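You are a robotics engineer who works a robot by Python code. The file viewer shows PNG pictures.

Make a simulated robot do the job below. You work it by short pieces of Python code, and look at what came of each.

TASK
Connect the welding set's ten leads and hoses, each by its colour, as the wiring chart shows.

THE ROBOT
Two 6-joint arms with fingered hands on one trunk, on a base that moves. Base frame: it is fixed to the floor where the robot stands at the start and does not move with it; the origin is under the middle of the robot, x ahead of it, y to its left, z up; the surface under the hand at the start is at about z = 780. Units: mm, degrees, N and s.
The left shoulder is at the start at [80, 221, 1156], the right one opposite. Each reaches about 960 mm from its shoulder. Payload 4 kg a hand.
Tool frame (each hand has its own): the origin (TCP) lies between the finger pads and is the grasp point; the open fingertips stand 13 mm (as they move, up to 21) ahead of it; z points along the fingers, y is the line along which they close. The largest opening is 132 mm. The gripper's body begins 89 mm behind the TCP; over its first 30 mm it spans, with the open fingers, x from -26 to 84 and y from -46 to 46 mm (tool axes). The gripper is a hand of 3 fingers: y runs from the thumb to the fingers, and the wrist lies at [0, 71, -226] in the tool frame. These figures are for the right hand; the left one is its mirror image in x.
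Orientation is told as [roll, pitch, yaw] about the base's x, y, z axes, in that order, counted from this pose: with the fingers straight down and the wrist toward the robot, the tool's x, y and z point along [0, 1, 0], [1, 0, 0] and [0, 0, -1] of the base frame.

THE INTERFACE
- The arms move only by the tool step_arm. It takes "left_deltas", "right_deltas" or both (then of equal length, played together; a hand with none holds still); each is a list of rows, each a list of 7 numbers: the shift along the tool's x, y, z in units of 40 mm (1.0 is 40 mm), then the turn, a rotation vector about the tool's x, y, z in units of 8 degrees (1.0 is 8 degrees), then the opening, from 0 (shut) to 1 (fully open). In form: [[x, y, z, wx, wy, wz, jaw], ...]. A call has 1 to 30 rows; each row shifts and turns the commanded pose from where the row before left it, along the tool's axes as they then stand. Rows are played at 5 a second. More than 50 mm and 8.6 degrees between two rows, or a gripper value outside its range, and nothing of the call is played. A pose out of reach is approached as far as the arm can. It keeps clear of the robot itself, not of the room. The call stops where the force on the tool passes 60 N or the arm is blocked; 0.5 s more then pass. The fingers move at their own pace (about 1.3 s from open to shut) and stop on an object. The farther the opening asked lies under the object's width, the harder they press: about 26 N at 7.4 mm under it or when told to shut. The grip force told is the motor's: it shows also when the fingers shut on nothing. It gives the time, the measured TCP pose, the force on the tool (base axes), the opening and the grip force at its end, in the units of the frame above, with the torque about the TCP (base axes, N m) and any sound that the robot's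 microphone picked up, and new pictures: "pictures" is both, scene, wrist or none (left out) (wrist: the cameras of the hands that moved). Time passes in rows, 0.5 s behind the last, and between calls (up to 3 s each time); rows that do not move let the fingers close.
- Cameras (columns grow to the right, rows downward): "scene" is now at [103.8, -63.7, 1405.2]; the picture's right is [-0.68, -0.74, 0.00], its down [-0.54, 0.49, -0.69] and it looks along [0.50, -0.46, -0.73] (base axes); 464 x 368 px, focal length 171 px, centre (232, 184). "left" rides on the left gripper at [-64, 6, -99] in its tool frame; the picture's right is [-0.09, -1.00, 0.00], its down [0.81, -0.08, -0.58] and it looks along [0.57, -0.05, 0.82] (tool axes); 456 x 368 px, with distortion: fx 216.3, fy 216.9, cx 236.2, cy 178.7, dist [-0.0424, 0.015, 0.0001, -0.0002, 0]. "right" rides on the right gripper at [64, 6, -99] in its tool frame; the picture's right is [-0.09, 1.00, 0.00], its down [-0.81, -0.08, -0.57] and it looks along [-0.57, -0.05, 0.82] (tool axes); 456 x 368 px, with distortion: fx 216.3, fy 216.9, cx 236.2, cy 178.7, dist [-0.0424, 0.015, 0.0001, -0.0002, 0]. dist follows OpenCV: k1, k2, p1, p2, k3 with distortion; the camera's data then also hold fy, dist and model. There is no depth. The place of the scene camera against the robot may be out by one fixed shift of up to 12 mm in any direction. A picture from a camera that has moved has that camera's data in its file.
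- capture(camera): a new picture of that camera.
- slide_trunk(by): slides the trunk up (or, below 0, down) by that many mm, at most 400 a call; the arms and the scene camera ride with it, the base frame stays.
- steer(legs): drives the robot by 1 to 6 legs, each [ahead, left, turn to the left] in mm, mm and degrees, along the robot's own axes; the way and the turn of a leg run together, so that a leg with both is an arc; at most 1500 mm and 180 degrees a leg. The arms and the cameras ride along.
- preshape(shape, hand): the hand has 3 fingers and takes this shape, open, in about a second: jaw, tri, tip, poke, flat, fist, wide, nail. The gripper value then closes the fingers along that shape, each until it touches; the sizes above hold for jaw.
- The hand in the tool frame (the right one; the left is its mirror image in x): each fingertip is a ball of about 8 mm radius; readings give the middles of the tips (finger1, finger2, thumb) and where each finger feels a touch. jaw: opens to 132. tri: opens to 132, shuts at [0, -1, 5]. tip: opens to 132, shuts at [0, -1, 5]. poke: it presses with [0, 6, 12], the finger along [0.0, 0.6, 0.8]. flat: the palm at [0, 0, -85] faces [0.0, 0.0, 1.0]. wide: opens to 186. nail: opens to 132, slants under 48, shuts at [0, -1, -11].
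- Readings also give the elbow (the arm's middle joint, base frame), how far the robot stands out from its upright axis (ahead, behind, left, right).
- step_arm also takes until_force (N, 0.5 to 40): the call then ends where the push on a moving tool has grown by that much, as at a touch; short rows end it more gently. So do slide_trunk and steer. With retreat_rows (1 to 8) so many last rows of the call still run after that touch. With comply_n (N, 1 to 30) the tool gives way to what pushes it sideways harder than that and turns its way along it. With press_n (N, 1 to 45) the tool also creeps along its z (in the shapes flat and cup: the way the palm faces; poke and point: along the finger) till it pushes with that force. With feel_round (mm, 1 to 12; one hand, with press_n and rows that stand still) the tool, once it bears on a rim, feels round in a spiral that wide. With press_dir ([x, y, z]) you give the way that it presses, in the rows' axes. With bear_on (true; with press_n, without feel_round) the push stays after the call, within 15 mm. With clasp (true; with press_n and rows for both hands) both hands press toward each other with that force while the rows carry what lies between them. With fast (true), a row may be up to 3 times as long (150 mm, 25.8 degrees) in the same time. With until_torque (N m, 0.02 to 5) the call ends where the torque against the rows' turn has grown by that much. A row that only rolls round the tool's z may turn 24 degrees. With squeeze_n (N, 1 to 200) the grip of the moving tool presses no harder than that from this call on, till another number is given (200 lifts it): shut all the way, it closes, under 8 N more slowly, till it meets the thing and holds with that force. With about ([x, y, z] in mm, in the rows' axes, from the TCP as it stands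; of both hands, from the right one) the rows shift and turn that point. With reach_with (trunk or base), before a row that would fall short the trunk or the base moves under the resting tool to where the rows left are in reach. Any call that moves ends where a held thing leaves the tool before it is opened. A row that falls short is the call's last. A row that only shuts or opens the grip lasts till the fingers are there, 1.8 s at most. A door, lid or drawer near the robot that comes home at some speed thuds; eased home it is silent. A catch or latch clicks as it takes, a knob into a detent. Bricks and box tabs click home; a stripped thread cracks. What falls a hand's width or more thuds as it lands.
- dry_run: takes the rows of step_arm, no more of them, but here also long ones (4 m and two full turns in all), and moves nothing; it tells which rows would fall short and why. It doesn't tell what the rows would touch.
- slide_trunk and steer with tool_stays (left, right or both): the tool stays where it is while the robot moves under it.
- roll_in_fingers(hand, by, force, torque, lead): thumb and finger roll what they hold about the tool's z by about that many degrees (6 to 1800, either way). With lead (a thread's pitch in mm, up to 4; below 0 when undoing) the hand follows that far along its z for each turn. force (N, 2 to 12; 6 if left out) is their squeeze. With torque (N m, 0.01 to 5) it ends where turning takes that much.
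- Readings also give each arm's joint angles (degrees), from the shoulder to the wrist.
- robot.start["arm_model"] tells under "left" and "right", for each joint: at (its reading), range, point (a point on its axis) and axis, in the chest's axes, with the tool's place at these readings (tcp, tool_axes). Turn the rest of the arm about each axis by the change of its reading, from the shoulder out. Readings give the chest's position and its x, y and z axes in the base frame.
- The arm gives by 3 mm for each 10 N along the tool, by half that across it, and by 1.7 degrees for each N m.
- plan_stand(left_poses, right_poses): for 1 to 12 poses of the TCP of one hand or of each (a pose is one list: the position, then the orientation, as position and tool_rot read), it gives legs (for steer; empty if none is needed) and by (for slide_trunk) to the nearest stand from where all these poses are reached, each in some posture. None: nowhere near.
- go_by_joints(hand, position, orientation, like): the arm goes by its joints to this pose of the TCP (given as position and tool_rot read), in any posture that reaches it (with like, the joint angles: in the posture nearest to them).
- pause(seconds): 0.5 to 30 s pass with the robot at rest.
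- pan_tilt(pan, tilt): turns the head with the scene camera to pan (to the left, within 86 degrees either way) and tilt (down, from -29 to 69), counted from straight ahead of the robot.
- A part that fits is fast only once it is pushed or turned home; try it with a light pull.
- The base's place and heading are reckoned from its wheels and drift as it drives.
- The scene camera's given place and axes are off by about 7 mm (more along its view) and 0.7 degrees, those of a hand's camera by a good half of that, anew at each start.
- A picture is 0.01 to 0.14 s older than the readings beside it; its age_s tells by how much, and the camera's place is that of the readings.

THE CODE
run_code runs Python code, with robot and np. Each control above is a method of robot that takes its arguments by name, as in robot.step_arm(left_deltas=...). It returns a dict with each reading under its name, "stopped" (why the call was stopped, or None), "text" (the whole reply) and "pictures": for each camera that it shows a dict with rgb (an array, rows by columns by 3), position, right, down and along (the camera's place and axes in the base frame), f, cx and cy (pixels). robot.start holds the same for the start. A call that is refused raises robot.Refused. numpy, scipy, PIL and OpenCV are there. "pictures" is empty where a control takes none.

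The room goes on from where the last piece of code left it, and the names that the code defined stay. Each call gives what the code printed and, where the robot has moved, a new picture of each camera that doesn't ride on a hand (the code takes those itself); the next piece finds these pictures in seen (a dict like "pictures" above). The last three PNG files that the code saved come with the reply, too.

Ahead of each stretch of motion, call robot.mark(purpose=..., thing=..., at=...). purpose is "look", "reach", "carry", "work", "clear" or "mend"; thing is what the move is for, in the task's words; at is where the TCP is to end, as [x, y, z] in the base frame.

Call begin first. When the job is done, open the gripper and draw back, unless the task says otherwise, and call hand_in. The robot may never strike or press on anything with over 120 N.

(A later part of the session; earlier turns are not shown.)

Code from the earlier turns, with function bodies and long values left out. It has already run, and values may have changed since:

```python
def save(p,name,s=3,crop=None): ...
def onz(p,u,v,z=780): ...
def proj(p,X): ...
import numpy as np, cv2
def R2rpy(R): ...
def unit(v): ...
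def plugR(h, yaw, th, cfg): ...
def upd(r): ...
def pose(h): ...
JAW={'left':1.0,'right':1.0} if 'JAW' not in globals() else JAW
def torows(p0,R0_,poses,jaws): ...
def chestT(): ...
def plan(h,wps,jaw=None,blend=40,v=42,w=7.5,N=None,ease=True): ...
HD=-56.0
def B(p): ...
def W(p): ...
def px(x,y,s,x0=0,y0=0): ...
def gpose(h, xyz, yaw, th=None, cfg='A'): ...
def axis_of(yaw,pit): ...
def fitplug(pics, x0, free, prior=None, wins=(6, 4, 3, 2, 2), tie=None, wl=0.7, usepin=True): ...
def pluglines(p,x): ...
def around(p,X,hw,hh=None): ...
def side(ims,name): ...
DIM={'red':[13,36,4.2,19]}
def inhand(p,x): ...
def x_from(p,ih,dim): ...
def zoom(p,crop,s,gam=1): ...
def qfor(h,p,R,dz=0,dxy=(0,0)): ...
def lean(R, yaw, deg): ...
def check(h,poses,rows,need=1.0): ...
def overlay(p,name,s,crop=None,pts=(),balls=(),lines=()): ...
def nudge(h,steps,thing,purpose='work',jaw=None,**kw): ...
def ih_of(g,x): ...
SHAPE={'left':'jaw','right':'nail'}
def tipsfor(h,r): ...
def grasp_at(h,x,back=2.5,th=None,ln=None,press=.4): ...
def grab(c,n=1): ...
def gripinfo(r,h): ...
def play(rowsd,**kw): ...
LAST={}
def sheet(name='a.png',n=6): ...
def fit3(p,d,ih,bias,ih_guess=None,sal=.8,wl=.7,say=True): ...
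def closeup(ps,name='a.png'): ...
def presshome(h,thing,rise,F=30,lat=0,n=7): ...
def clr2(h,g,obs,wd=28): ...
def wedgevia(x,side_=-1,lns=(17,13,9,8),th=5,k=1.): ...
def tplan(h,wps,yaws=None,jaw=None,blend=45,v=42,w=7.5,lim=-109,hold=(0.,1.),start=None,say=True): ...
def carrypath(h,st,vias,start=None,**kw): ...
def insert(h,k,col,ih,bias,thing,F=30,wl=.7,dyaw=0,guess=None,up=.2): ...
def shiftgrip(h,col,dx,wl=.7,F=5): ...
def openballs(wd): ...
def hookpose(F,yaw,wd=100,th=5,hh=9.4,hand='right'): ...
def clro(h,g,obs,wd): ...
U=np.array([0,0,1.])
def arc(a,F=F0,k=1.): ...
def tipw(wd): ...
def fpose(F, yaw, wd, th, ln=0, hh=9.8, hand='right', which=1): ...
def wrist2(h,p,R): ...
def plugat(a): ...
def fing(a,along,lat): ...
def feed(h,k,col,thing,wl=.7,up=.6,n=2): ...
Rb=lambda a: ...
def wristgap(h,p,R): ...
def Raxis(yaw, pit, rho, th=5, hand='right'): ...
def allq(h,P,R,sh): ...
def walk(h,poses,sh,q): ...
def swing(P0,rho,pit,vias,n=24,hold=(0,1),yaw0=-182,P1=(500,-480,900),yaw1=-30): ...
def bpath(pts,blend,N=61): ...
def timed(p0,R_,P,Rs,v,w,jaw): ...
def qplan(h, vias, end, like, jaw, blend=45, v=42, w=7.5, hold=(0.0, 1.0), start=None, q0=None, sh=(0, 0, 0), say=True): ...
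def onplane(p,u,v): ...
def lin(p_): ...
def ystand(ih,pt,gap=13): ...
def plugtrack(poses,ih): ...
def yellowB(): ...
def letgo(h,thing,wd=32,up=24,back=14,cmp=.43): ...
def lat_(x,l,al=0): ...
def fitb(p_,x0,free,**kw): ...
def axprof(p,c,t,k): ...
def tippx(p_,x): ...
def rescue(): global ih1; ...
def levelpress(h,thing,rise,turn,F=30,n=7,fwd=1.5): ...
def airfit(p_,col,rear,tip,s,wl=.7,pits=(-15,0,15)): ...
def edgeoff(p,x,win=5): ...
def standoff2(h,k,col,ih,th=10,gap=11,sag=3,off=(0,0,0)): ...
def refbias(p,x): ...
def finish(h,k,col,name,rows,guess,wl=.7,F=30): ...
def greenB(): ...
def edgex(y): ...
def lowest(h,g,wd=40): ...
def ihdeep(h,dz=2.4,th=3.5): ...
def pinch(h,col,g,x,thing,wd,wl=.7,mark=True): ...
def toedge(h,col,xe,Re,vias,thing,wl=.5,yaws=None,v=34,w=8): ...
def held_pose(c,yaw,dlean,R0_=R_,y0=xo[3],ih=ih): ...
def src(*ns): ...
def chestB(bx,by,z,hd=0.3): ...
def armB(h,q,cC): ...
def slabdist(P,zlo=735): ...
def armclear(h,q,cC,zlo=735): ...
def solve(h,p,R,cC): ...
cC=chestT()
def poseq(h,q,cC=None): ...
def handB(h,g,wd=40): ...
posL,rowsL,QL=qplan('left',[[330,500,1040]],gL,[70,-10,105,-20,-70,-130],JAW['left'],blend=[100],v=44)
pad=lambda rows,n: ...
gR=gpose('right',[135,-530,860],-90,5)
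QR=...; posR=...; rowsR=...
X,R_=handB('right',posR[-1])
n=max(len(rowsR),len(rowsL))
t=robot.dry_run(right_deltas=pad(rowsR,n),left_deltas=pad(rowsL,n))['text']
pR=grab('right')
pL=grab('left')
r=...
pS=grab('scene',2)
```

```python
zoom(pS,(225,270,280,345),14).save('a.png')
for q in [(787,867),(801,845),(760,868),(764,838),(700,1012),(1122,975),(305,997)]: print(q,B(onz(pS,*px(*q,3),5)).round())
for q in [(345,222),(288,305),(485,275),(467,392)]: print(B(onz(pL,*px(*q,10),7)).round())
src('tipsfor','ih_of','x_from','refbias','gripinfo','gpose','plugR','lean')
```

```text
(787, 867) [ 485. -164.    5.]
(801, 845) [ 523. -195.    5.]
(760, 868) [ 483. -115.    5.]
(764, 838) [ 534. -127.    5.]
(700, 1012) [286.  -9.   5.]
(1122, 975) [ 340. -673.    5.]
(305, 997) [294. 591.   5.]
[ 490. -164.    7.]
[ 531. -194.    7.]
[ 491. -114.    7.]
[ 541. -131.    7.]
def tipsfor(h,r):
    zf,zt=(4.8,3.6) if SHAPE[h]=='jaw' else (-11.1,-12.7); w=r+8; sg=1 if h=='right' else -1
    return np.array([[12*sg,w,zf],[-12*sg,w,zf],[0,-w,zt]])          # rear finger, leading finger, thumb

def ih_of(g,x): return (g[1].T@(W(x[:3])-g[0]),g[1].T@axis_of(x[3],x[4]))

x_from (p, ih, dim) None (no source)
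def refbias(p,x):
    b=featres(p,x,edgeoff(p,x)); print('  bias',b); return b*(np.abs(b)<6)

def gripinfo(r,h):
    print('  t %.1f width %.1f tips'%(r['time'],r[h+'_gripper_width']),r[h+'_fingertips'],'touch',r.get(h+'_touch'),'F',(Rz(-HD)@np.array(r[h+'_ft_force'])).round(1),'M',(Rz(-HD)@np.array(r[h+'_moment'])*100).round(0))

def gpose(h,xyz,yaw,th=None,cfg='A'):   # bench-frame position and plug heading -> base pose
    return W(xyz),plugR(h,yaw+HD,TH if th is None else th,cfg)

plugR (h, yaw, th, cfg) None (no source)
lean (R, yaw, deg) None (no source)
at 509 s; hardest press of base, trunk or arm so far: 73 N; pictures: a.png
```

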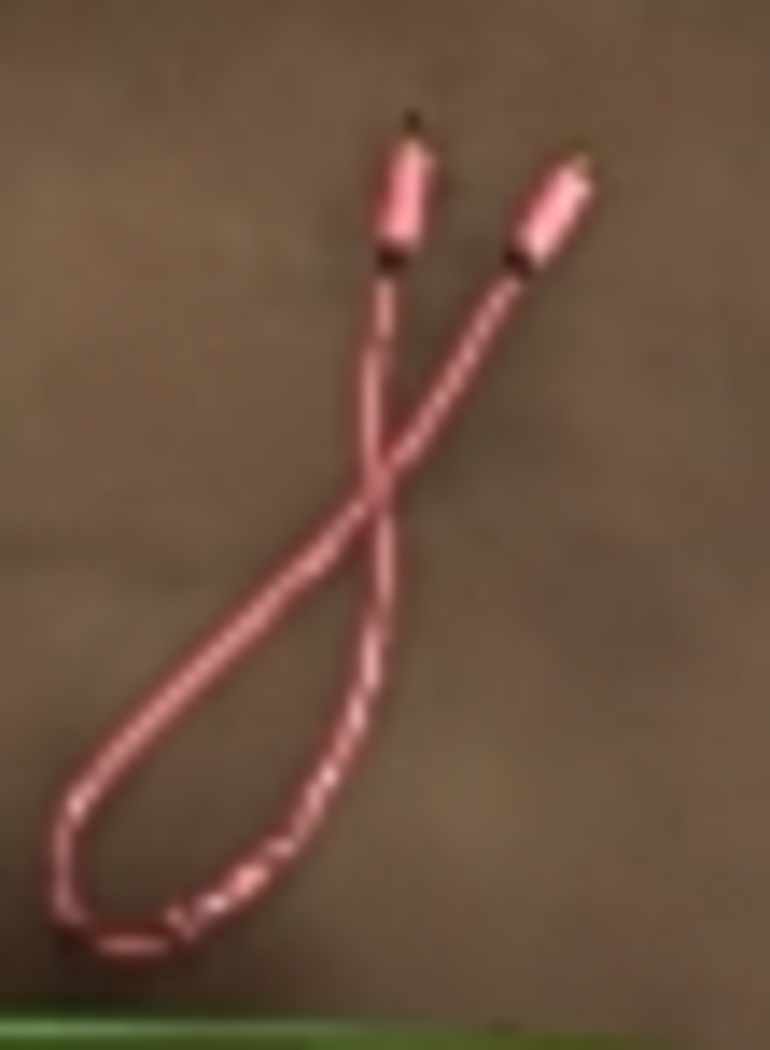

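```python
h='right'; cC=chestT()
xA=np.r_[502,-175,6.9,-38,0,DIM['pink']]
g=grasp_at(h,xA,back=-1,th=1.5,ln=3); gH=(g[0]+[0,0,32],g[1])
pos,rows,Q=qplan(h,[[290,-450,95],[440,-270,75]],gH,[-10,30,35,-35,-80,-30],30/132,blend=[80,70],v=44)
print(np.array([B(p_) for p_,_ in pos]).round().T); print(Q.round().T); print([int(armclear(h,q,cC)) for q in Q]); print(qfor(h,*g))
t=robot.dry_run(right_deltas=rows)['text']; print(t)
if 'fall short' not in t:
    robot.mark(purpose='mend',thing='pink plug on the floor',at=g[0].round().tolist())
    r=play({h:rows}); p=grab(h,2); save(p,'a.png',3)
```

```text
rows 14 margin 6 q min [ -11.   -9.   54.  -38. -109.  -62.] max [ 62.  19.  95. -24. -99. -38.] step 8.0 end [ -11.   19.   54.  -24. -101.  -38.]
[[ 156.  192.  228.  263.  295.  325.  351.  377.  403.  429.  453.  475.  494.  503.]
 [-520. -501. -482. -461. -435. -407. -376. -345. -314. -282. -250. -217. -189. -176.]
 [  86.   89.   91.   92.   92.   90.   87.   83.   80.   75.   68.   58.   49.   45.]]
[[  62.   55.   47.   40.   34.   27.   20.   14.    8.    3.   -2.   -6.  -10.  -11.]
 [  -9.   -9.   -9.   -8.   -7.   -6.   -5.   -3.   -0.    3.    7.   12.   16.   19.]
 [  94.   95.   95.   95.   94.   92.   90.   88.   84.   80.   74.   66.   58.   54.]
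 [ -38.  -36.  -35.  -34.  -32.  -31.  -30.  -29.  -28.  -27.  -26.  -25.  -25.  -24.]
 [ -99. -102. -104. -106. -107. -108. -109. -109. -109. -108. -107. -105. -102. -101.]
 [ -62.  -60.  -57.  -55.  -53.  -51.  -49.  -48.  -46.  -45.  -43.  -41.  -39.  -38.]]
[220, 220, 220, 220, 220, 220, 220, 218, 217, 214, 210, 204, 196, 192]
(21.9, array([-11.,  23.,  41., -24., -93., -35.]))
every row is in reach
right fingertips at the last pose, as now bent (base frame): [[338.0, -424.0, 41.0], [336.0, -448.0, 42.0], [290.0, -433.0, 40.0]]
t 512.8 stopped: None {}
  right [313.0, -435.2, 45.1] [-1.3, -3.2, -3.8] F [-0.3, -0.3, -0.1] M [0.01, -0.02, -0.05] w 30.9 g 0.0 q [ -11.2   17.4   56.2  -24.2 -101.4  -38.9]
  >> right joints allow a turn about the tool's z of: [220.0, -130.0]
  >> hardest press of base, trunk or arm so far: 73 N
  >> stops so far: 2
at 513 s; hardest press of base, trunk or arm so far: 73 N; pictures: scene, a.png
```

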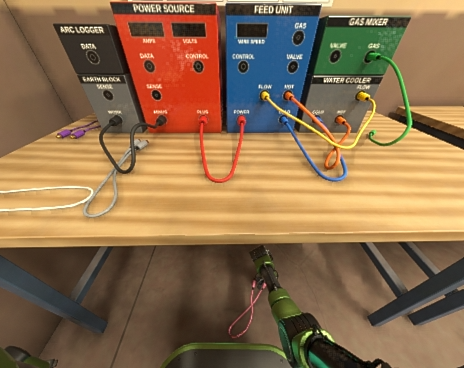

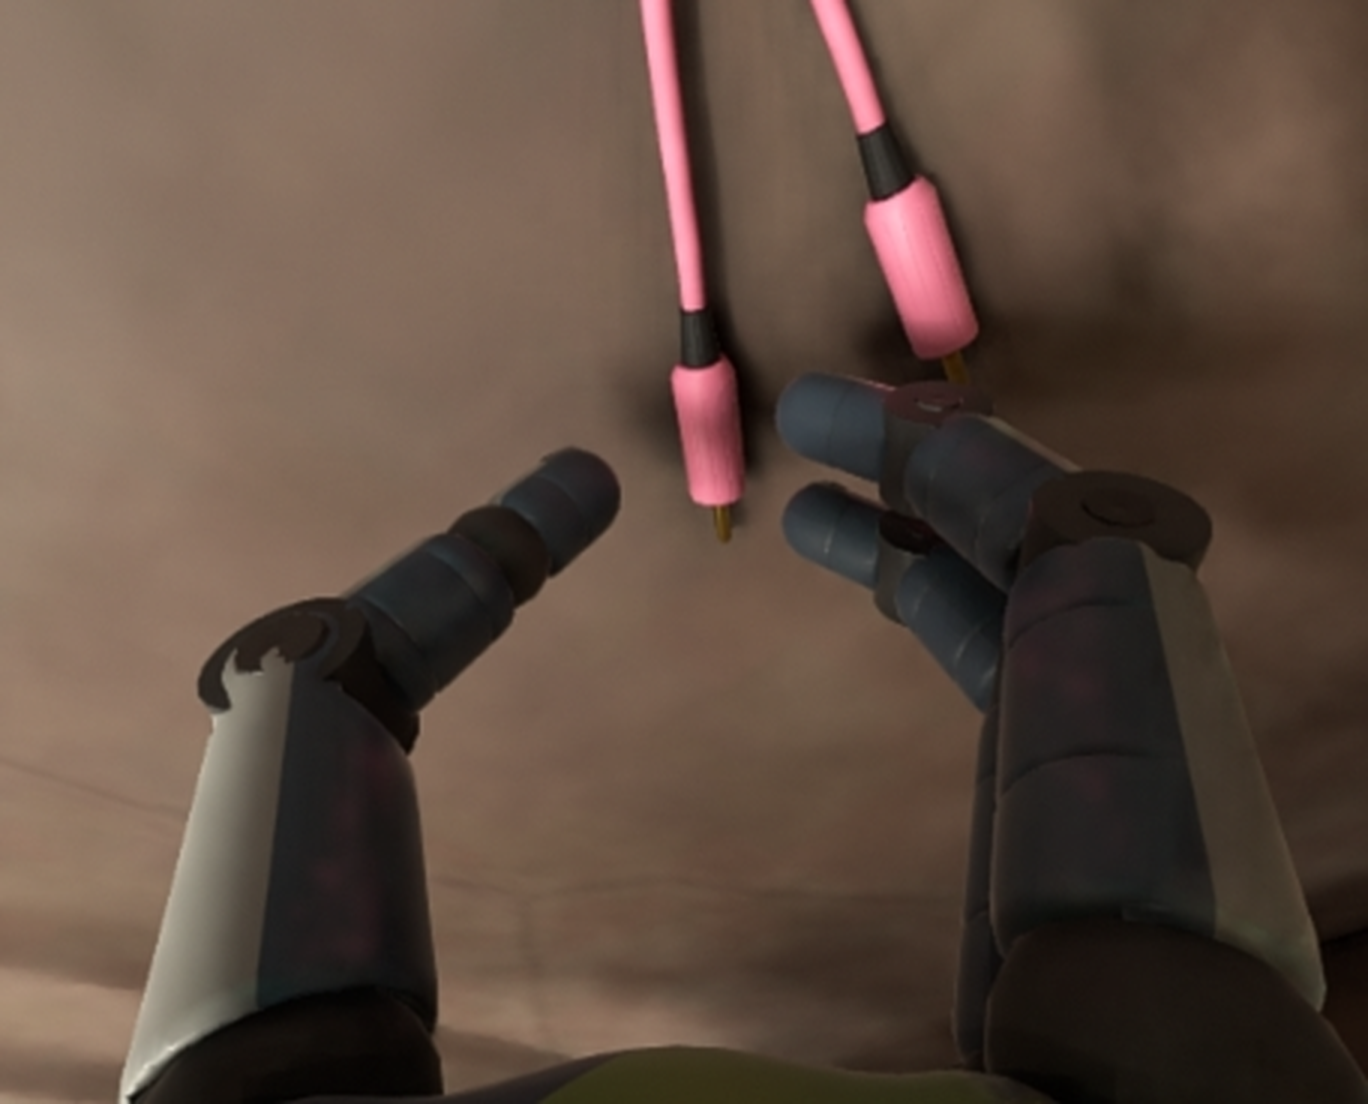

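```python
A=B(onz(p,*px(703,372,3),6.9)); T=B(onz(p,*px(724,540,3),6.9)); a=unit(T-A); x0=np.r_[A+a*17.5,np.degrees(np.arctan2(a[1],a[0])),0,DIM['pink']]; print(x0,np.linalg.norm(T-A))
x1,e=fitplug([p],x0,[0,1,3],wins=(6,4,3,2),wl=.5); print(x1[:5],e)
x2,e=fitplug([p],x1,[0,1,2,3],wins=(3,2,2,2),prior={2:.5},wl=.5); print(x2[:5],e)
x3,e=fitplug([p],x1,[0,1,2,3,4],wins=(3,2,2,2),wl=.5); print(x3[:5],e)
side([overlay(p,None,7,around(p,W(x1[:3]),45,52),lines=pluglines(p,x1)),overlay(p,None,7,around(p,W(x3[:3]),45,52),lines=pluglines(p,x3))],'a.png'); pHov=p
# way back
g=grasp_at(h,x1,back=-1,th=1.5,ln=3)
gS=gpose('right',[140,-520,260],-60,3)
pos,rows,Q=qplan(h,[x1[:3]+[-3,2,45],[450,-240,190],[300,-440,250]],gS,[60,-10,110,-30,-100,-80],0,blend=[25,80,80],v=40,start=g,q0=qfor(h,*g)[1])
print(np.array([B(p_) for p_,_ in pos]).round().T); print(Q.round().T); X,R_=handB('right',pos[-1]); print('xmax',(X[:,0]+R_).max().round(),armB('right',Q[-1],cC)[0][2:6].round().tolist())
```

```text
[ 508.  -176.9    6.9  -36.9    0.     6.9   34.9    1.9   15.6] 47.390813197450974
[ 505.3 -175.1    6.9  -36.6    0. ] 0.2804625121730584
[ 503.8 -173.9    9.9  -36.7    0. ] 0.20000234387594484
[ 503.6 -173.7   11.1  -36.7   -2.2] 0.15569951666261134
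  rows 17 margin -8 q min [ -11.  -13.   50.  -41. -123. -107.] max [ 65.  20. 127. -24. -98. -38.] step 15.0 end [  65.  -13.  127.  -41. -103. -107.]
[[ 504.  495.  483.  469.  453.  434.  412.  389.  365.  342.  316.  287.  255.  220.  184.  154.  140.]
 [-175. -182. -198. -215. -236. -262. -291. -322. -353. -384. -413. -439. -461. -480. -498. -513. -520.]
 [  32.   70.  104.  137.  166.  189.  205.  215.  224.  233.  241.  248.  252.  255.  257.  259.  260.]]
[[ -11.  -10.   -8.   -6.   -3.    1.    6.   11.   17.   23.   29.   35.   42.   49.   56.   62.   65.]
 [  20.   14.   10.    7.    4.    1.   -2.   -4.   -6.   -7.   -8.  -10.  -11.  -12.  -13.  -13.  -13.]
 [  50.   65.   77.   86.   95.  102.  108.  112.  116.  118.  121.  123.  124.  126.  127.  127.  127.]
 [ -24.  -25.  -26.  -27.  -28.  -30.  -32.  -34.  -36.  -37.  -39.  -40.  -41.  -41.  -41.  -41.  -41.]
 [ -98. -106. -111. -116. -120. -122. -123. -122. -121. -120. -118. -116. -114. -111. -108. -105. -103.]
 [ -38.  -42.  -46.  -51.  -55.  -60.  -64.  -69.  -74.  -79.  -84.  -88.  -93.  -97. -101. -105. -107.]]
xmax 254.0 [[53.0, -180.0, 381.0], [103.0, -284.0, 391.0], [195.0, -475.0, 486.0], [158.0, -500.0, 433.0]]
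at 513 s; hardest press of base, trunk or arm so far: 73 N; pictures: a.png
```

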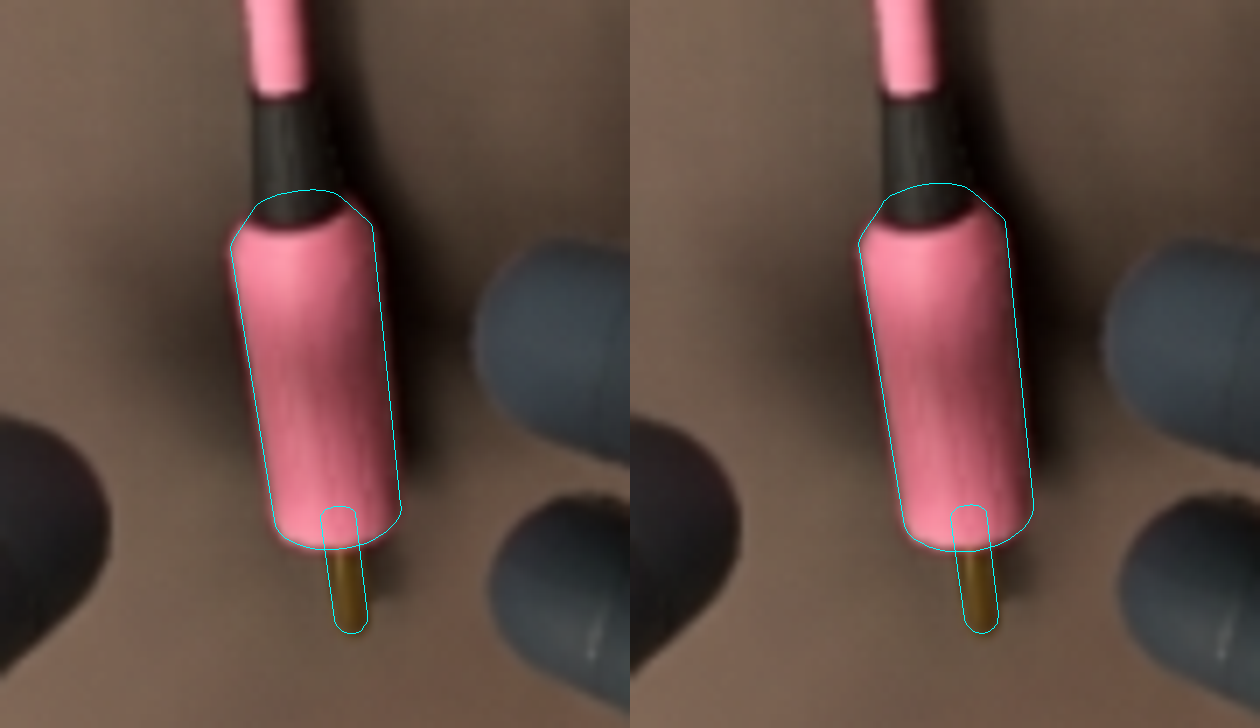

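```python
def pickz(h,x,thing,zs,back=-1,th=1.5,wd=None,F=8,purpose='reach',dln=.5,hover=11.3,sq=200,wl=.5,up=14):
    T=tipsfor(h,x[5]); wd=wd or 2*x[5]+10
    hz=T@plugR(h,x[3]+HD,th+x[4],'A')[2]; g=grasp_at(h,x,back=back,th=th,ln=np.degrees((hz[2]-hz[0])/(2*x[5]+16))+dln)
    g[0][2]+=zs+hover-(g[0]+T@g[1].T)[:,2].min(); p0,R_=pose(h); wps=[g]
    if p0[2]-g[0][2]>20: wps=[(g[0]+up*U,g[1])]+wps
    elif np.linalg.norm((p0-g[0])[:2])>2: wps=[(g[0]+.45*(p0[2]-g[0][2])*U,g[1])]+wps
    poses,rows=plan(h,wps,jaw=wd/132,v=15,w=6,blend=6); check(h,poses,rows,.5)
    robot.mark(purpose=purpose,thing=thing,at=g[0].round().tolist())
    r=play({h:rows}); assert not r['stopped']; dn=(g[1].T@-U).tolist(); pb=grab(h)
    r=play({h:[[0,0,0,0,0,0,wd/132]]*2+[[0,0,0,0,0,0,0]]*2},press_n=F,press_dir=dn,squeeze_n=sq); gripinfo(r,h); print('  bench',B(r[h+'_position']),'aim',B(g[0]))
    p=grab(h); x0=x_from(p,ih_of(g,x),x[5:]); x0[2]=x[2]; x0[4]=x[4]
    xo,e=fitplug([p],x0,range(4),wins=(5,3,2,2),prior={2:.25},wl=wl); ih=inhand(p,xo); print('  gripped',xo[:5],'err %.2f'%e,ih[0],ih[1]*100)
    LAST.clear(); LAST.update(pics=[(pb,[]),(p,pluglines(p,xo))],ih=ih,g=g,t0=r['time'],w0=r[h+'_gripper_width'],xo=xo); LAST['bias']=refbias(p,xo)
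    return r,ih
xA=x2.copy(); xA[:3]=.5*(x1[:3]+x2[:3])
g=grasp_at(h,xA,back=-1,th=1.5,ln=3); gS=gpose('right',[140,-520,150],-70,3)
pos,rows,Q=qplan(h,[xA[:3]+[-3,2,40],[455,-240,85],[300,-440,120]],gS,[60,-10,110,-30,-100,-80],0,blend=[25,80,80],v=40,start=g,q0=qfor(h,*g)[1])
r,ih=pickz(h,xA,'pink plug on the floor',1.8,purpose='mend',F=9); sheet(2)
```

```text
rows 16 margin 6 q min [ -11.  -13.   50.  -40. -109.  -87.] max [ 64.  20. 109. -24. -96. -38.] step 13.0 end [ 64. -13. 109. -40. -96. -87.]
right margin 15.4 end q [-11.  22.  44. -24. -94. -37.]
t 514.1 stopped: None {}
  right [315.5, -438.0, 18.0] [-1.5, -3.4, -2.6] F [-0.1, 0.2, 0.3] M [-0.02, -0.02, 0.04] w 22.6 g 0.0 q [-11.3  20.2  47.6 -24.5 -95.5 -37.5]
  >> right joints allow a turn about the tool's z of: [220.0, -120.0]
  >> hardest press of base, trunk or arm so far: 73 N
  >> stops so far: 2
t 516.1 stopped: None {}
  right [314.3, -438.2, 15.1] [-1.7, -3.0, -2.4] F [-2.9, -0.3, 4.5] M [0.03, 0.07, 0.02] w 8.7 g 24.7 q [-11.3  20.7  46.2 -24.6 -94.8 -37.1]
  >> left_mean force: [-0.23, -0.02, 0.0]
  >> right_mean force: [-3.28, 0.9, 6.91]
  >> right_touch: [[11.5, 3.2, 7.1], [-10.5, 3.4, 6.7], [-0.2, -9.4, 6.2]]
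  >> right joints allow a turn about the tool's z of: [220.0, -120.0]
  >> hardest press of base, trunk or arm so far: 73 N
  >> stops so far: 2
  t 516.1 width 8.7 tips [[12.0, 7.2, 5.1], [-12.4, 8.6, 5.1], [-0.2, -14.5, 2.9]] touch [[11.5, 3.2, 7.1], [-10.5, 3.4, 6.7], [-0.2, -9.4, 6.2]] F [-1.4 -2.6  4.5] M [-4.  6.  2.]
  bench [ 504.3 -175.8   15.1] aim [ 505.2 -175.3   17.6]
  gripped [ 503.9 -176.5    8.4  -35.     0. ] err 0.17 [ 0.5 -1.3  6.7] [-99.9   2.8   2.9]
  bias [-1.6 -2.3]
Traceback (most recent call last):
  File "code277", line 18, in <module>
    r,ih=pickz(h,xA,'pink plug on the floor',1.8,purpose='mend',F=9); sheet(2)
                                                                      ~~~~~^^^
  File "code142", line 53, in sheet
    side(ims,name)
    ~~~~^^^^^^^^^^
ValueError: unknown file extension:
at 516 s; hardest press of base, trunk or arm so far: 73 N; pictures: scene
```

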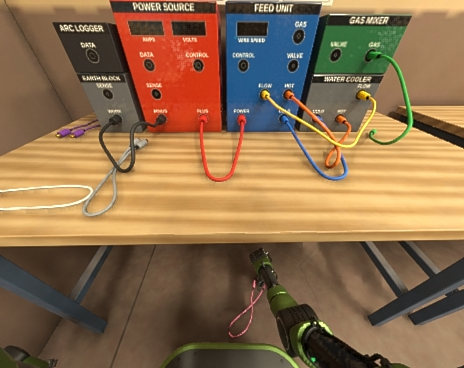

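```python
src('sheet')
pos,rows,Q=qplan(h,[xA[:3]+[-3,2,42],[455,-240,85],[300,-440,120]],gS,[60,-10,110,-30,-100,-80],0,blend=[25,80,80],v=44)
t=robot.dry_run(right_deltas=rows)['text']; print(t[:200]); assert 'fall short' not in t
def airih(h,p_=None,wl=.5,col='pink'):
    p_=p_ or grab(h); x,ih1,e=fit3(p_,DIM[col],LAST['ih'],LAST['bias'],LAST.get('ih1'),sal=.8,wl=wl); LAST['pics'].append((p_,pluglines(p_,x))); LAST['ih1']=ih1; return x,ih1,e
robot.mark(purpose='mend',thing='pink lead up from the floor',at=gS[0].round().tolist())
r=play({h:rows}); gripinfo(r,h)
if not r['stopped']: airih(h)
sheet()
```

```text
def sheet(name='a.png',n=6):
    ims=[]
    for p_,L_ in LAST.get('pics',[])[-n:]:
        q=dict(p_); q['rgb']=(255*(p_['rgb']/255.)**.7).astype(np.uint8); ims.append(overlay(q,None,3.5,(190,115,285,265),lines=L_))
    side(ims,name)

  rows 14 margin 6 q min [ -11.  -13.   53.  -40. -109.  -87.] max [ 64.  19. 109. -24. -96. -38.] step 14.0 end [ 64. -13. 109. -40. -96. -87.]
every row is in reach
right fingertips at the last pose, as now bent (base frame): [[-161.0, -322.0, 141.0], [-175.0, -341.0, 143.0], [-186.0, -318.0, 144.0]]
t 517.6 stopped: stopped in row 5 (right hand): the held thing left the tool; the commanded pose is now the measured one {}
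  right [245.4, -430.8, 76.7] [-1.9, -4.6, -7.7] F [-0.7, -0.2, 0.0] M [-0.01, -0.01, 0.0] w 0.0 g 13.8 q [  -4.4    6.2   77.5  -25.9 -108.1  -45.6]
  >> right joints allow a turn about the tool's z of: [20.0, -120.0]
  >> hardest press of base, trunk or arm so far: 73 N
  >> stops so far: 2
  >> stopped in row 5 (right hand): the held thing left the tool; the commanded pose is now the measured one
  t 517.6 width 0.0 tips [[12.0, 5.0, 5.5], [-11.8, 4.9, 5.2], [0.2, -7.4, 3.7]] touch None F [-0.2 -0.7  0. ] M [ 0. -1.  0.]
at 518 s; hardest press of base, trunk or arm so far: 73 N; pictures: scene, a.png
```

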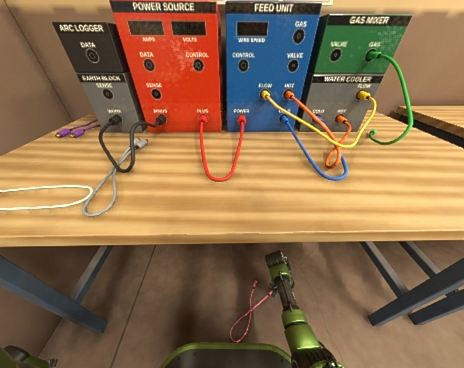

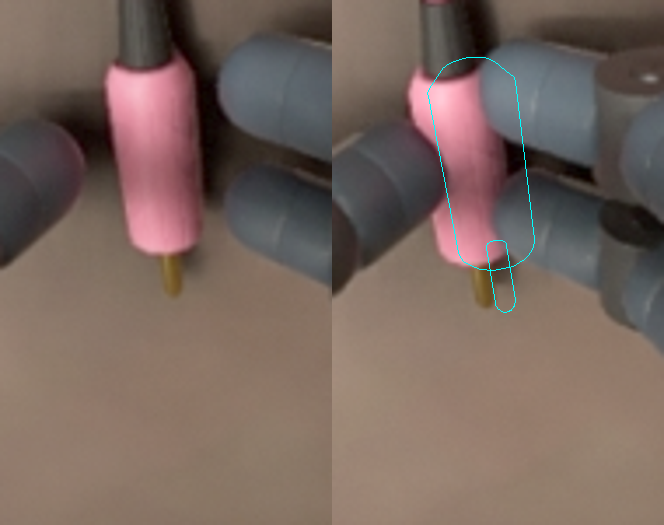

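```python
p=grab(h,2); save(p,'a.png',2.5); pS=grab('scene',2); zoom(pS,(215,255,310,350),9).save('b.png'); print(B(pose(h)[0]))
```

```text
[ 460.1 -228.8   76.9]
at 518 s; hardest press of base, trunk or arm so far: 73 N; pictures: a.png, b.png
```

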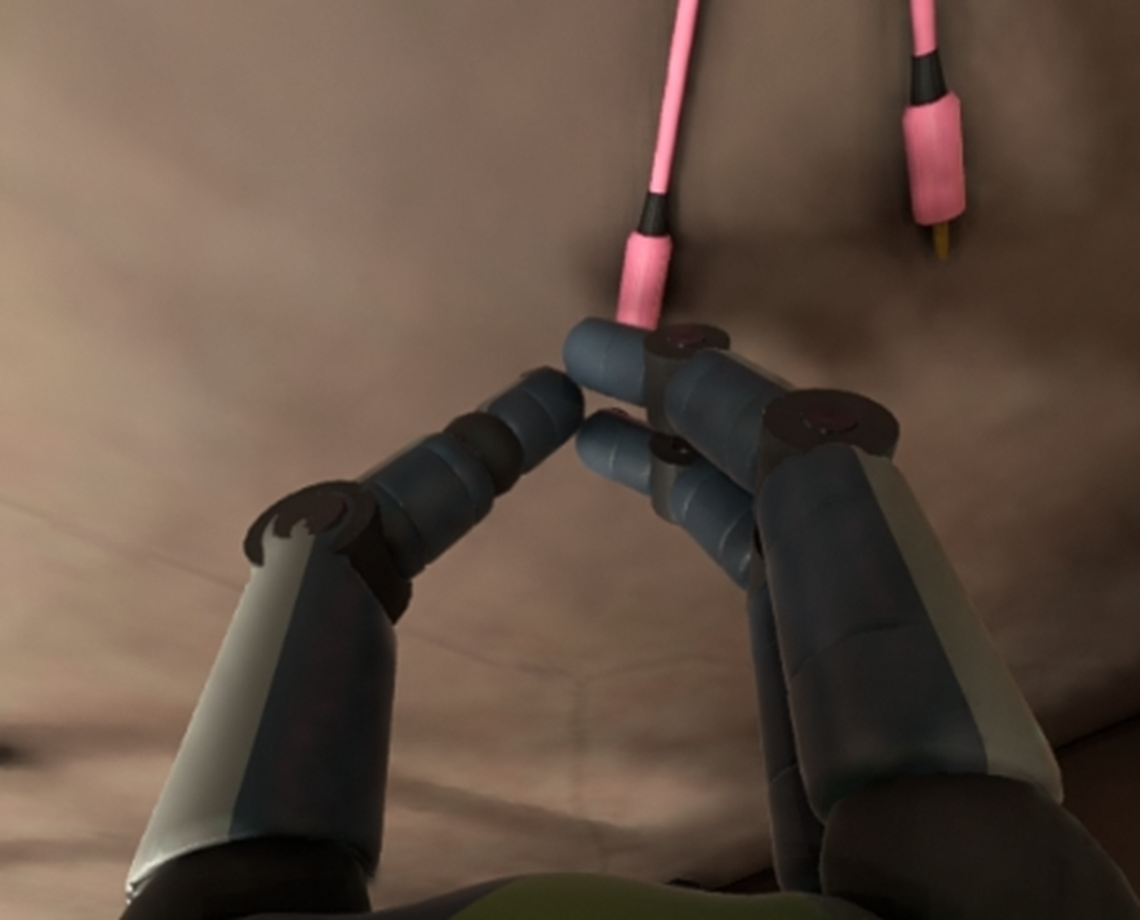

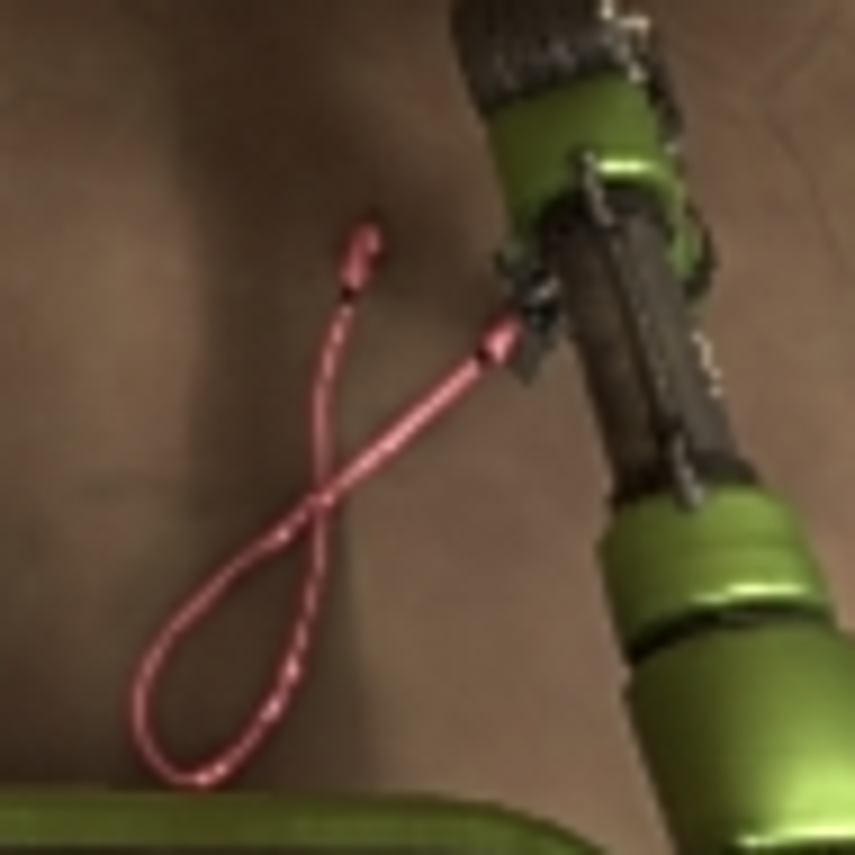

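```python
A=B(onz(p,*px(650,240,2.5),8.4)); T=B(onz(p,*px(636,320,2.5),8.4)); C0=B(onz(p,*px(660,190,2.5),8.4)); a=unit(T-C0); x0=np.r_[A+a*17,np.degrees(np.arctan2(a[1],a[0])),0,DIM['pink']]; print(x0)
x1,e=fitplug([p],x0,[0,1,3],wins=(6,4,3,2),wl=.5); print(x1[:5],e)
g=grasp_at(h,x1,back=-1,th=1,ln=2.5)
poses,rows=plan(h,[(g[0]+32*U,g[1]),(g[0]+14*U,g[1])],jaw=23/132,v=22,w=6,blend=10); check(h,poses,rows,.5)
robot.mark(purpose='mend',thing='pink plug on the floor',at=g[0].round().tolist())
r=play({h:rows}); gripinfo(r,h); p=grab(h,2)
x2,e=fitplug([p],x1,[0,1,2,3],wins=(6,4,3,2,2),prior={2:.5},wl=.5); print(x2[:5],e,inhand(p,x2))
overlay(p,None,7,around(p,W(x2[:3]),70,60),lines=pluglines(p,x2)).save('a.png')
```

```text
[ 474.2 -211.2    8.4  -54.6    0.     6.9   34.9    1.9   15.6]
[ 472.9 -209.2    8.4  -53.3    0. ] 0.0619233749255139
right margin 7.0 end q [  -6.   16.   56.  -19. -104.  -29.]
t 519.0 stopped: None {}
  right [268.9, -431.1, 28.1] [-1.1, -2.4, -19.0] F [-0.1, 0.9, 0.0] M [0.01, 0.02, -0.01] w 21.3 g 0.0 q [  -6.    15.    56.7  -19.5 -104.   -29.5]
  >> right joints allow a turn about the tool's z of: [210.0, -140.0]
  >> hardest press of base, trunk or arm so far: 73 N
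  >> stops so far: 2
  t 519.0 width 21.3 tips [[11.8, 20.1, 5.4], [-12.1, 18.9, 4.5], [-0.1, -19.4, 3.5]] touch None F [-0.8  0.4  0. ] M [-1.  2. -1.]
[ 470.9 -207.3    9.4  -53.2    0. ] 0.21518213876547704 (array([ 3.7, -1.4, 18.1]), array([-1., -0.,  0.]))
at 519 s; hardest press of base, trunk or arm so far: 73 N; pictures: scene, a.png
```

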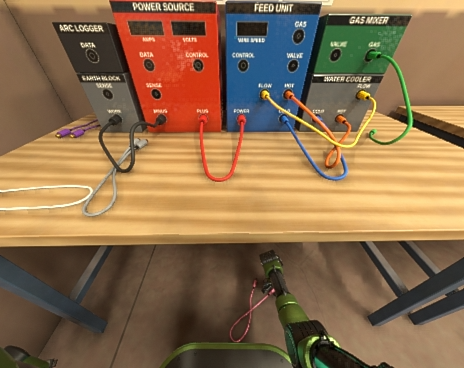

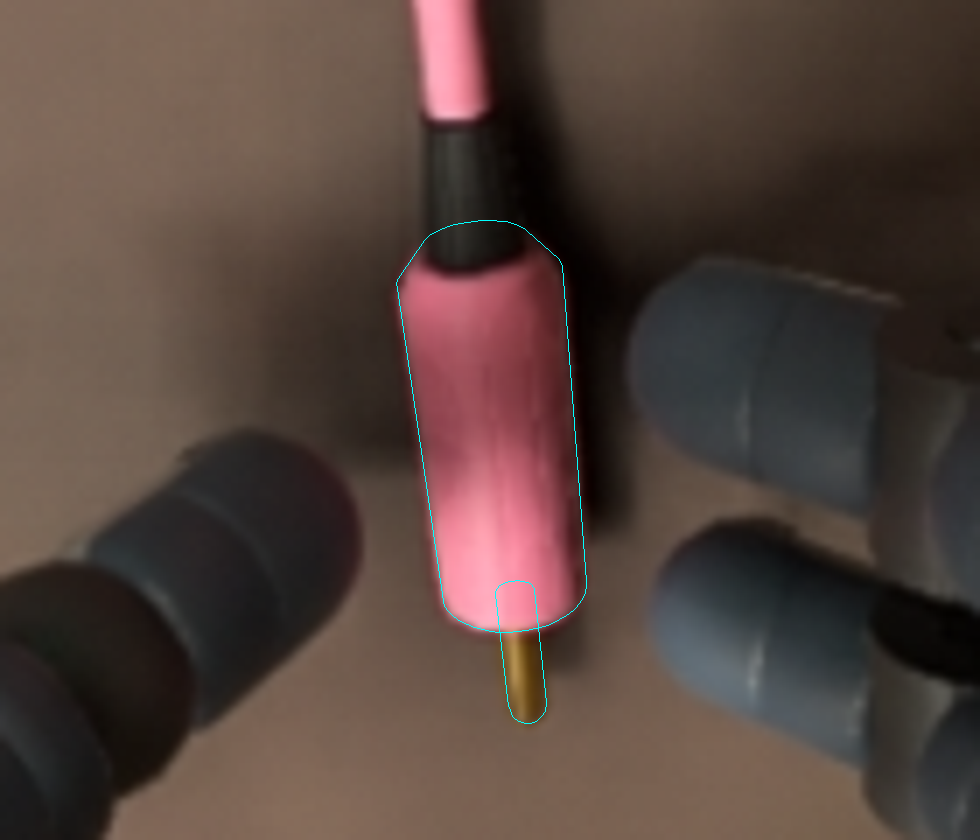

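```python
xA=x2.copy(); wd=21
g=grasp_at(h,xA,back=-1,th=.8,ln=2.0); T=np.array([[12,19,5],[-12,19,4.8],[0,-19.3,3.6]]); g[0][2]+=1.8+10.5-(g[0]+T@g[1].T)[:,2].min(); print((g[0]+T@g[1].T)[:,2])
poses,rows=plan(h,[g],jaw=23/132,v=12,w=6,blend=6)
r=play({h:rows}); gripinfo(r,h); print(B(r[h+'_position'])); dn=(g[1].T@-U).tolist()
r=play({h:[[0,0,0,0,0,0,23/132]]*4},press_n=10,press_dir=dn); gripinfo(r,h); p0,R_=pose(h); print(B(p0),'tip heights',(p0+np.array(r[h+'_fingertips'])@R_.T)[:,2])
p=grab(h,2); x3,e=fitplug([p],x2,[0,1,2,3],wins=(4,3,2,2),prior={2:.5},wl=.5); print(x3[:5],e,inhand(p,x3))
overlay(p,None,7,around(p,W(x3[:3]),70,60),lines=pluglines(p,x3)).save('a.png')
```

```text
[12.3 12.8 12.5]
t 520.0 stopped: None {}
  right [268.6, -427.8, 17.4] [-1.1, -2.3, -19.4] F [0.0, 0.0, -0.6] M [0.0, 0.01, 0.01] w 21.3 g 0.1 q [  -6.2   15.6   54.   -18.9 -102.3  -28.2]
  >> right joints allow a turn about the tool's z of: [210.0, -100.0]
  >> hardest press of base, trunk or arm so far: 73 N
  >> stops so far: 2
  t 520.0 width 21.3 tips [[11.8, 20.1, 5.4], [-12.1, 18.9, 4.5], [-0.1, -19.4, 3.5]] touch None F [ 0.   0.  -0.6] M [-1.  1.  1.]
[ 470.2 -207.8   17.4]
t 521.2 stopped: None {}
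  right [268.7, -429.1, 14.2] [-1.0, -2.0, -19.4] F [-0.6, 1.5, 9.3] M [0.14, 0.21, -0.01] w 22.4 g 0.0 q [  -6.3   16.3   52.5  -19.  -101.8  -27.9]
  >> left_mean force: [0.07, 0.37, 0.18]
  >> right_mean force: [-1.18, 1.03, 7.59]
  >> right_touch: [-, -, [4.3, -20.4, 13.4]]
  >> right joints allow a turn about the tool's z of: [200.0, -90.0]
  >> hardest press of base, trunk or arm so far: 73 N
  >> stops so far: 2
  t 521.2 width 22.4 tips [[11.8, 20.1, 5.4], [-12.1, 18.9, 4.5], [-0.1, -19.4, 3.5]] touch [None, None, [4.3, -20.4, 13.4]] F [-1.6  0.3  9.3] M [-10.  23.  -1.]
[ 471.3 -208.5   14.2] tip heights [ 9.3 10.6 10. ]
[ 471.8 -207.4    9.4  -53.2    0. ] 0.19712703999868228 (array([0.9, 0.4, 5.5]), array([-1.,  0.,  0.]))
at 521 s; hardest press of base, trunk or arm so far: 73 N; pictures: scene, a.png
```

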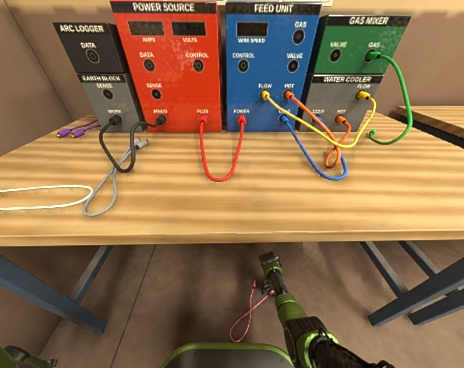

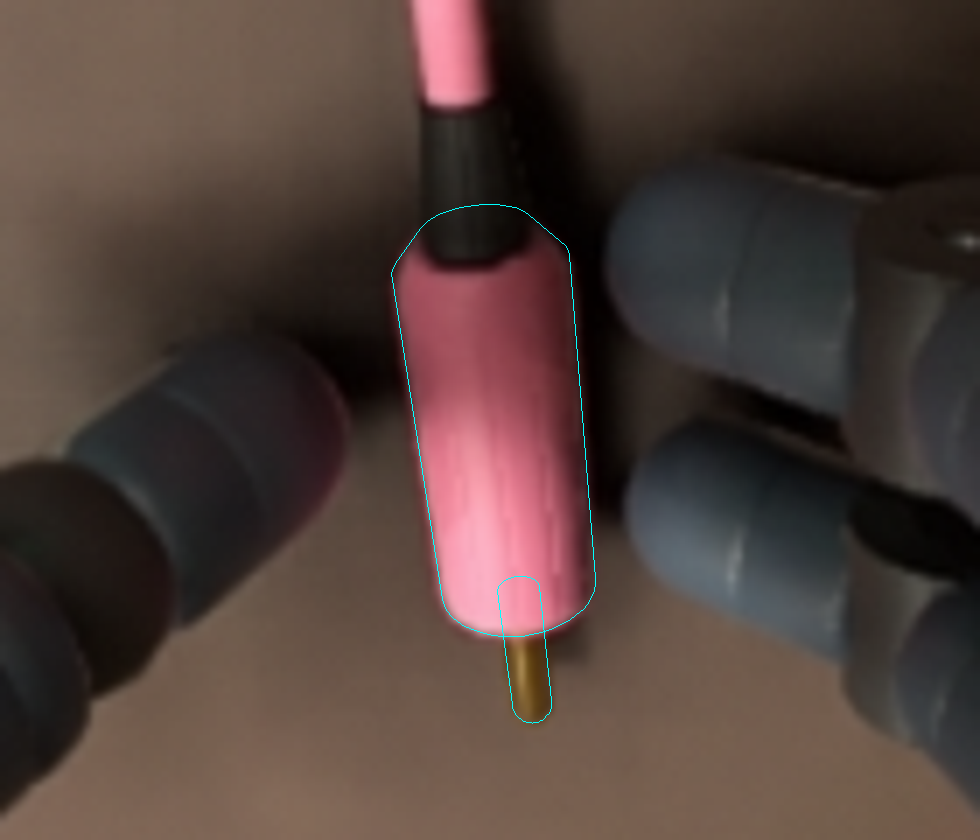

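```python
robot.mark(purpose='mend',thing='pink plug on the floor, with the nails',at=(pose(h)[0]-[0,0,16]).round().tolist())
r=nudge(h,[(0,0,22)],'pink plug on the floor, with the nails',purpose='mend',jaw=23/132)
r=robot.preshape(shape='nail',hand=h); upd(r); SHAPE[h]='nail'; JAW[h]=1; print(r['right_gripper_width'],r['right_fingertips'],r['stopped'])
xA=x3.copy(); xA[:3]=B(onz(p,*proj(p,W(x3[:3]))[0],7.0)); print(xA[:3],x3[:3])
xA[:2]=.5*(xA[:2]+x3[:2])
g=grasp_at(h,xA,back=-1,th=.5,ln=1.5); T=np.array([[12,20,-10.7],[-12,20,-10.7],[0,-20.5,-12.3]]); g[0][2]+=12-(g[0]+T@g[1].T)[:,2].min(); print((g[0]+T@g[1].T)[:,2],B(g[0]))
p0,R_=pose(h); poses=[(p0,R_),(p0-4*U,R_),(g[0]+24*U,g[1]),(g[0]+12*U,g[1]),(g[0]+4*U,g[1]),g]; rows=torows(p0,R_,poses,[23/132]*6)
r=play({h:rows}); gripinfo(r,h); print(B(r[h+'_position'])); dn=(g[1].T@-U).tolist()
r=play({h:[[0,0,0,0,0,0,23/132]]*4},press_n=6,press_dir=dn); gripinfo(r,h); p0,R_=pose(h); print(B(p0),'tip heights',(p0+np.array(r[h+'_fingertips'])@R_.T)[:,2])
p=grab(h,2); x4,e=fitplug([p],x3,[0,1,2,3],wins=(4,3,2,2),prior={2:.5},wl=.5); print(x4[:5],e,inhand(p,x4))
overlay(p,None,7,around(p,W(x4[:3]),70,60),lines=pluglines(p,x4)).save('a.png')
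```

```text
t 522.0 stopped: None {}
  right [270.0, -425.0, 33.7] [-1.0, -2.3, -19.4] F [-0.7, 0.4, 0.0] M [0.0, 0.03, 0.0] w 21.7 g 0.1 q [  -6.4   14.    59.3  -19.2 -105.8  -29.3]
  >> right joints allow a turn about the tool's z of: [210.0, -140.0]
  >> hardest press of base, trunk or arm so far: 73 N
  >> stops so far: 2
  went [-3.2  3.3 18.9] F [-0.7 -0.4  0. ] M [-2.5  1.7  0. ]
130.6 [[11.6, 72.1, 5.2], [-12.0, 72.9, 6.2], [0.3, -73.5, 5.4]] None
[ 472.6 -208.6    7. ] [ 471.8 -207.4    9.4]
[12.  12.2 12.6] [ 473.  -208.6    0.9]
t 526.3 stopped: None {}
  right [268.2, -433.2, -0.4] [-0.4, -1.5, -18.9] F [0.2, 0.0, 0.6] M [0.01, 0.0, -0.04] w 23.2 g 0.0 q [ -5.9  19.6  44.6 -19.1 -97.8 -27.5]
  >> right joints allow a turn about the tool's z of: [200.0, -90.0]
  >> hardest press of base, trunk or arm so far: 73 N
  >> stops so far: 2
  t 526.3 width 23.2 tips [[11.4, 18.8, -10.8], [-12.4, 18.9, -10.9], [-0.3, -21.6, -11.8]] touch None F [0.1 0.2 0.6] M [ 1.  1. -4.]
[ 474.4 -211.2   -0.4]
t 527.3 stopped: None {}
  right [267.3, -434.2, -1.2] [-0.1, -1.3, -19.1] F [-0.6, -0.6, 4.5] M [0.03, 0.06, -0.03] w 23.8 g 0.1 q [ -5.6  20.   43.6 -19.  -97.5 -27.7]
  >> left_mean force: [-0.05, 0.08, -0.18]
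  >> right_mean force: [-0.9, 0.85, 4.01]
  >> right_touch: [-, -, [0.8, -18.9, -1.3]]
  >> right joints allow a turn about the tool's z of: [190.0, -90.0]
  >> hardest press of base, trunk or arm so far: 73 N
  >> stops so far: 2
  t 527.3 width 23.8 tips [[11.4, 18.8, -10.8], [-12.4, 18.9, -10.9], [0.5, -20.1, -13.2]] touch [None, None, [0.8, -18.9, -1.3]] F [ 0.2 -0.8  4.5] M [-3.  6. -3.]
[ 474.7 -212.5   -1.2] tip heights [10.  10.1 11.5]
[ 472.4 -207.9    9.4  -53.1    0. ] 0.2169523424733371 (array([  4.9,   0.6, -10.6]), array([-1., -0.,  0.]))
at 527 s; hardest press of base, trunk or arm so far: 73 N; pictures: scene, a.png
```

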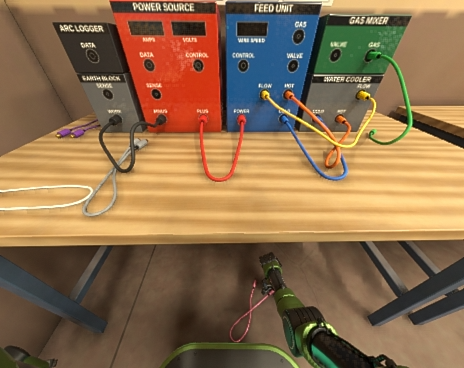

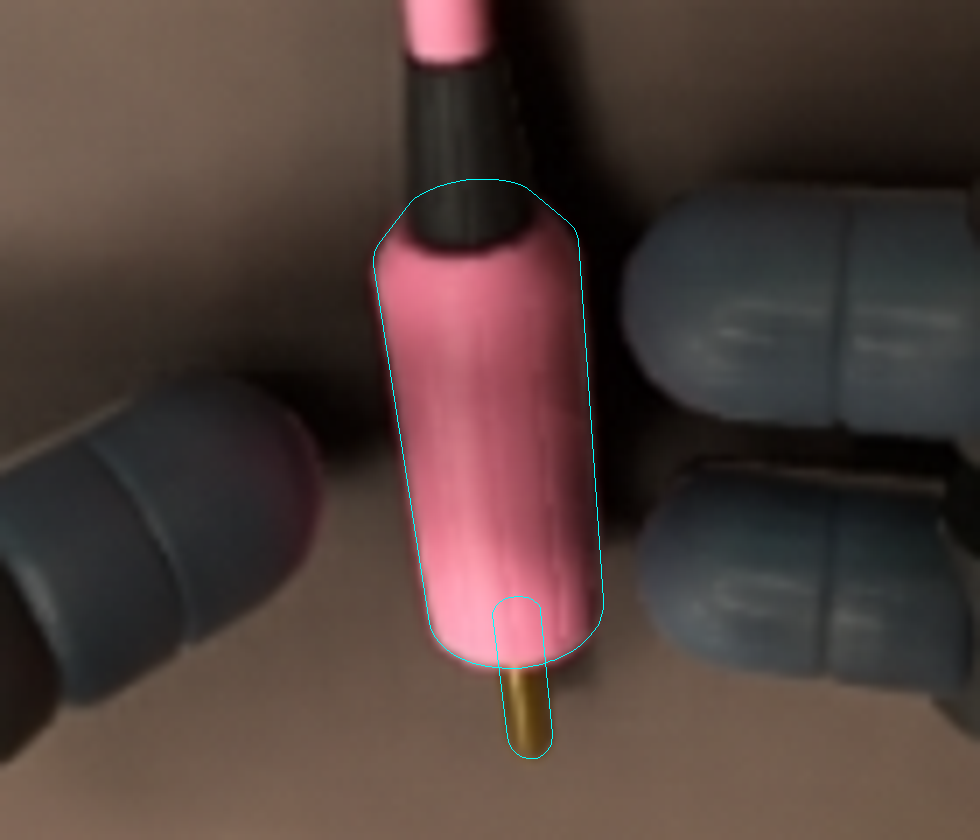

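```python
p0,R_=pose(h); a=axis_of(x4[3],0); Rn=plugR(h,x4[3]+HD,0.,'A'); Rn=lean(Rn,x4[3],-.5)
print(R2rpy(R_),R2rpy(Rn))
pn=p0-2.3*a+[0,0,1.2]
r=play({h:torows(p0,R_,[(pn,Rn)],[23/132])+[[0,0,0,0,0,0,23/132]]*4},press_n=5,press_dir=[0,0,1]); gripinfo(r,h); p0,R_=pose(h); print(B(p0),'tip heights',(p0+np.array(r[h+'_fingertips'])@R_.T)[:,2])
p=grab(h,2); x5,e=fitplug([p],x4,[0,1,2,3],wins=(4,3,2,2),prior={2:.5},wl=.5); print(x5[:5],e,inhand(p,x5))
overlay(p,None,7,around(p,W(x5[:3]),70,60),lines=pluglines(p,x5)).save('a.png')
```

```text
[ -0.   -1.3 -18.9] [  0.    0.5 -19.1]
t 528.5 stopped: None {}
  right [268.8, -432.8, -1.0] [-0.4, 0.4, -19.5] F [-1.7, -1.2, 4.7] M [0.02, 0.09, 0.05] w 22.7 g 0.0 q [ -6.3  21.5  40.9 -19.2 -98.  -26.3]
  >> left_mean force: [0.01, 0.2, -0.14]
  >> right_mean force: [-1.63, -1.63, 4.52]
  >> right_touch: [-, -, [2.1, -18.9, -0.9]]
  >> right joints allow a turn about the tool's z of: [200.0, -90.0]
  >> hardest press of base, trunk or arm so far: 73 N
  >> stops so far: 2
  t 528.5 width 22.7 tips [[11.4, 18.8, -10.8], [-12.4, 18.9, -10.9], [0.1, -21.4, -11.8]] touch [None, None, [2.1, -18.9, -0.9]] F [ 0.  -2.1  4.7] M [-6.  7.  5.]
[ 474.4 -210.5   -1. ] tip heights [ 9.6  9.9 10.9]
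[ 471.8 -208.1    9.   -53.3    0. ] 0.19377402953691727 (array([  4. ,  -0.7, -10.1]), array([-1.,  0.,  0.]))
at 529 s; hardest press of base, trunk or arm so far: 73 N; pictures: scene, a.png
```

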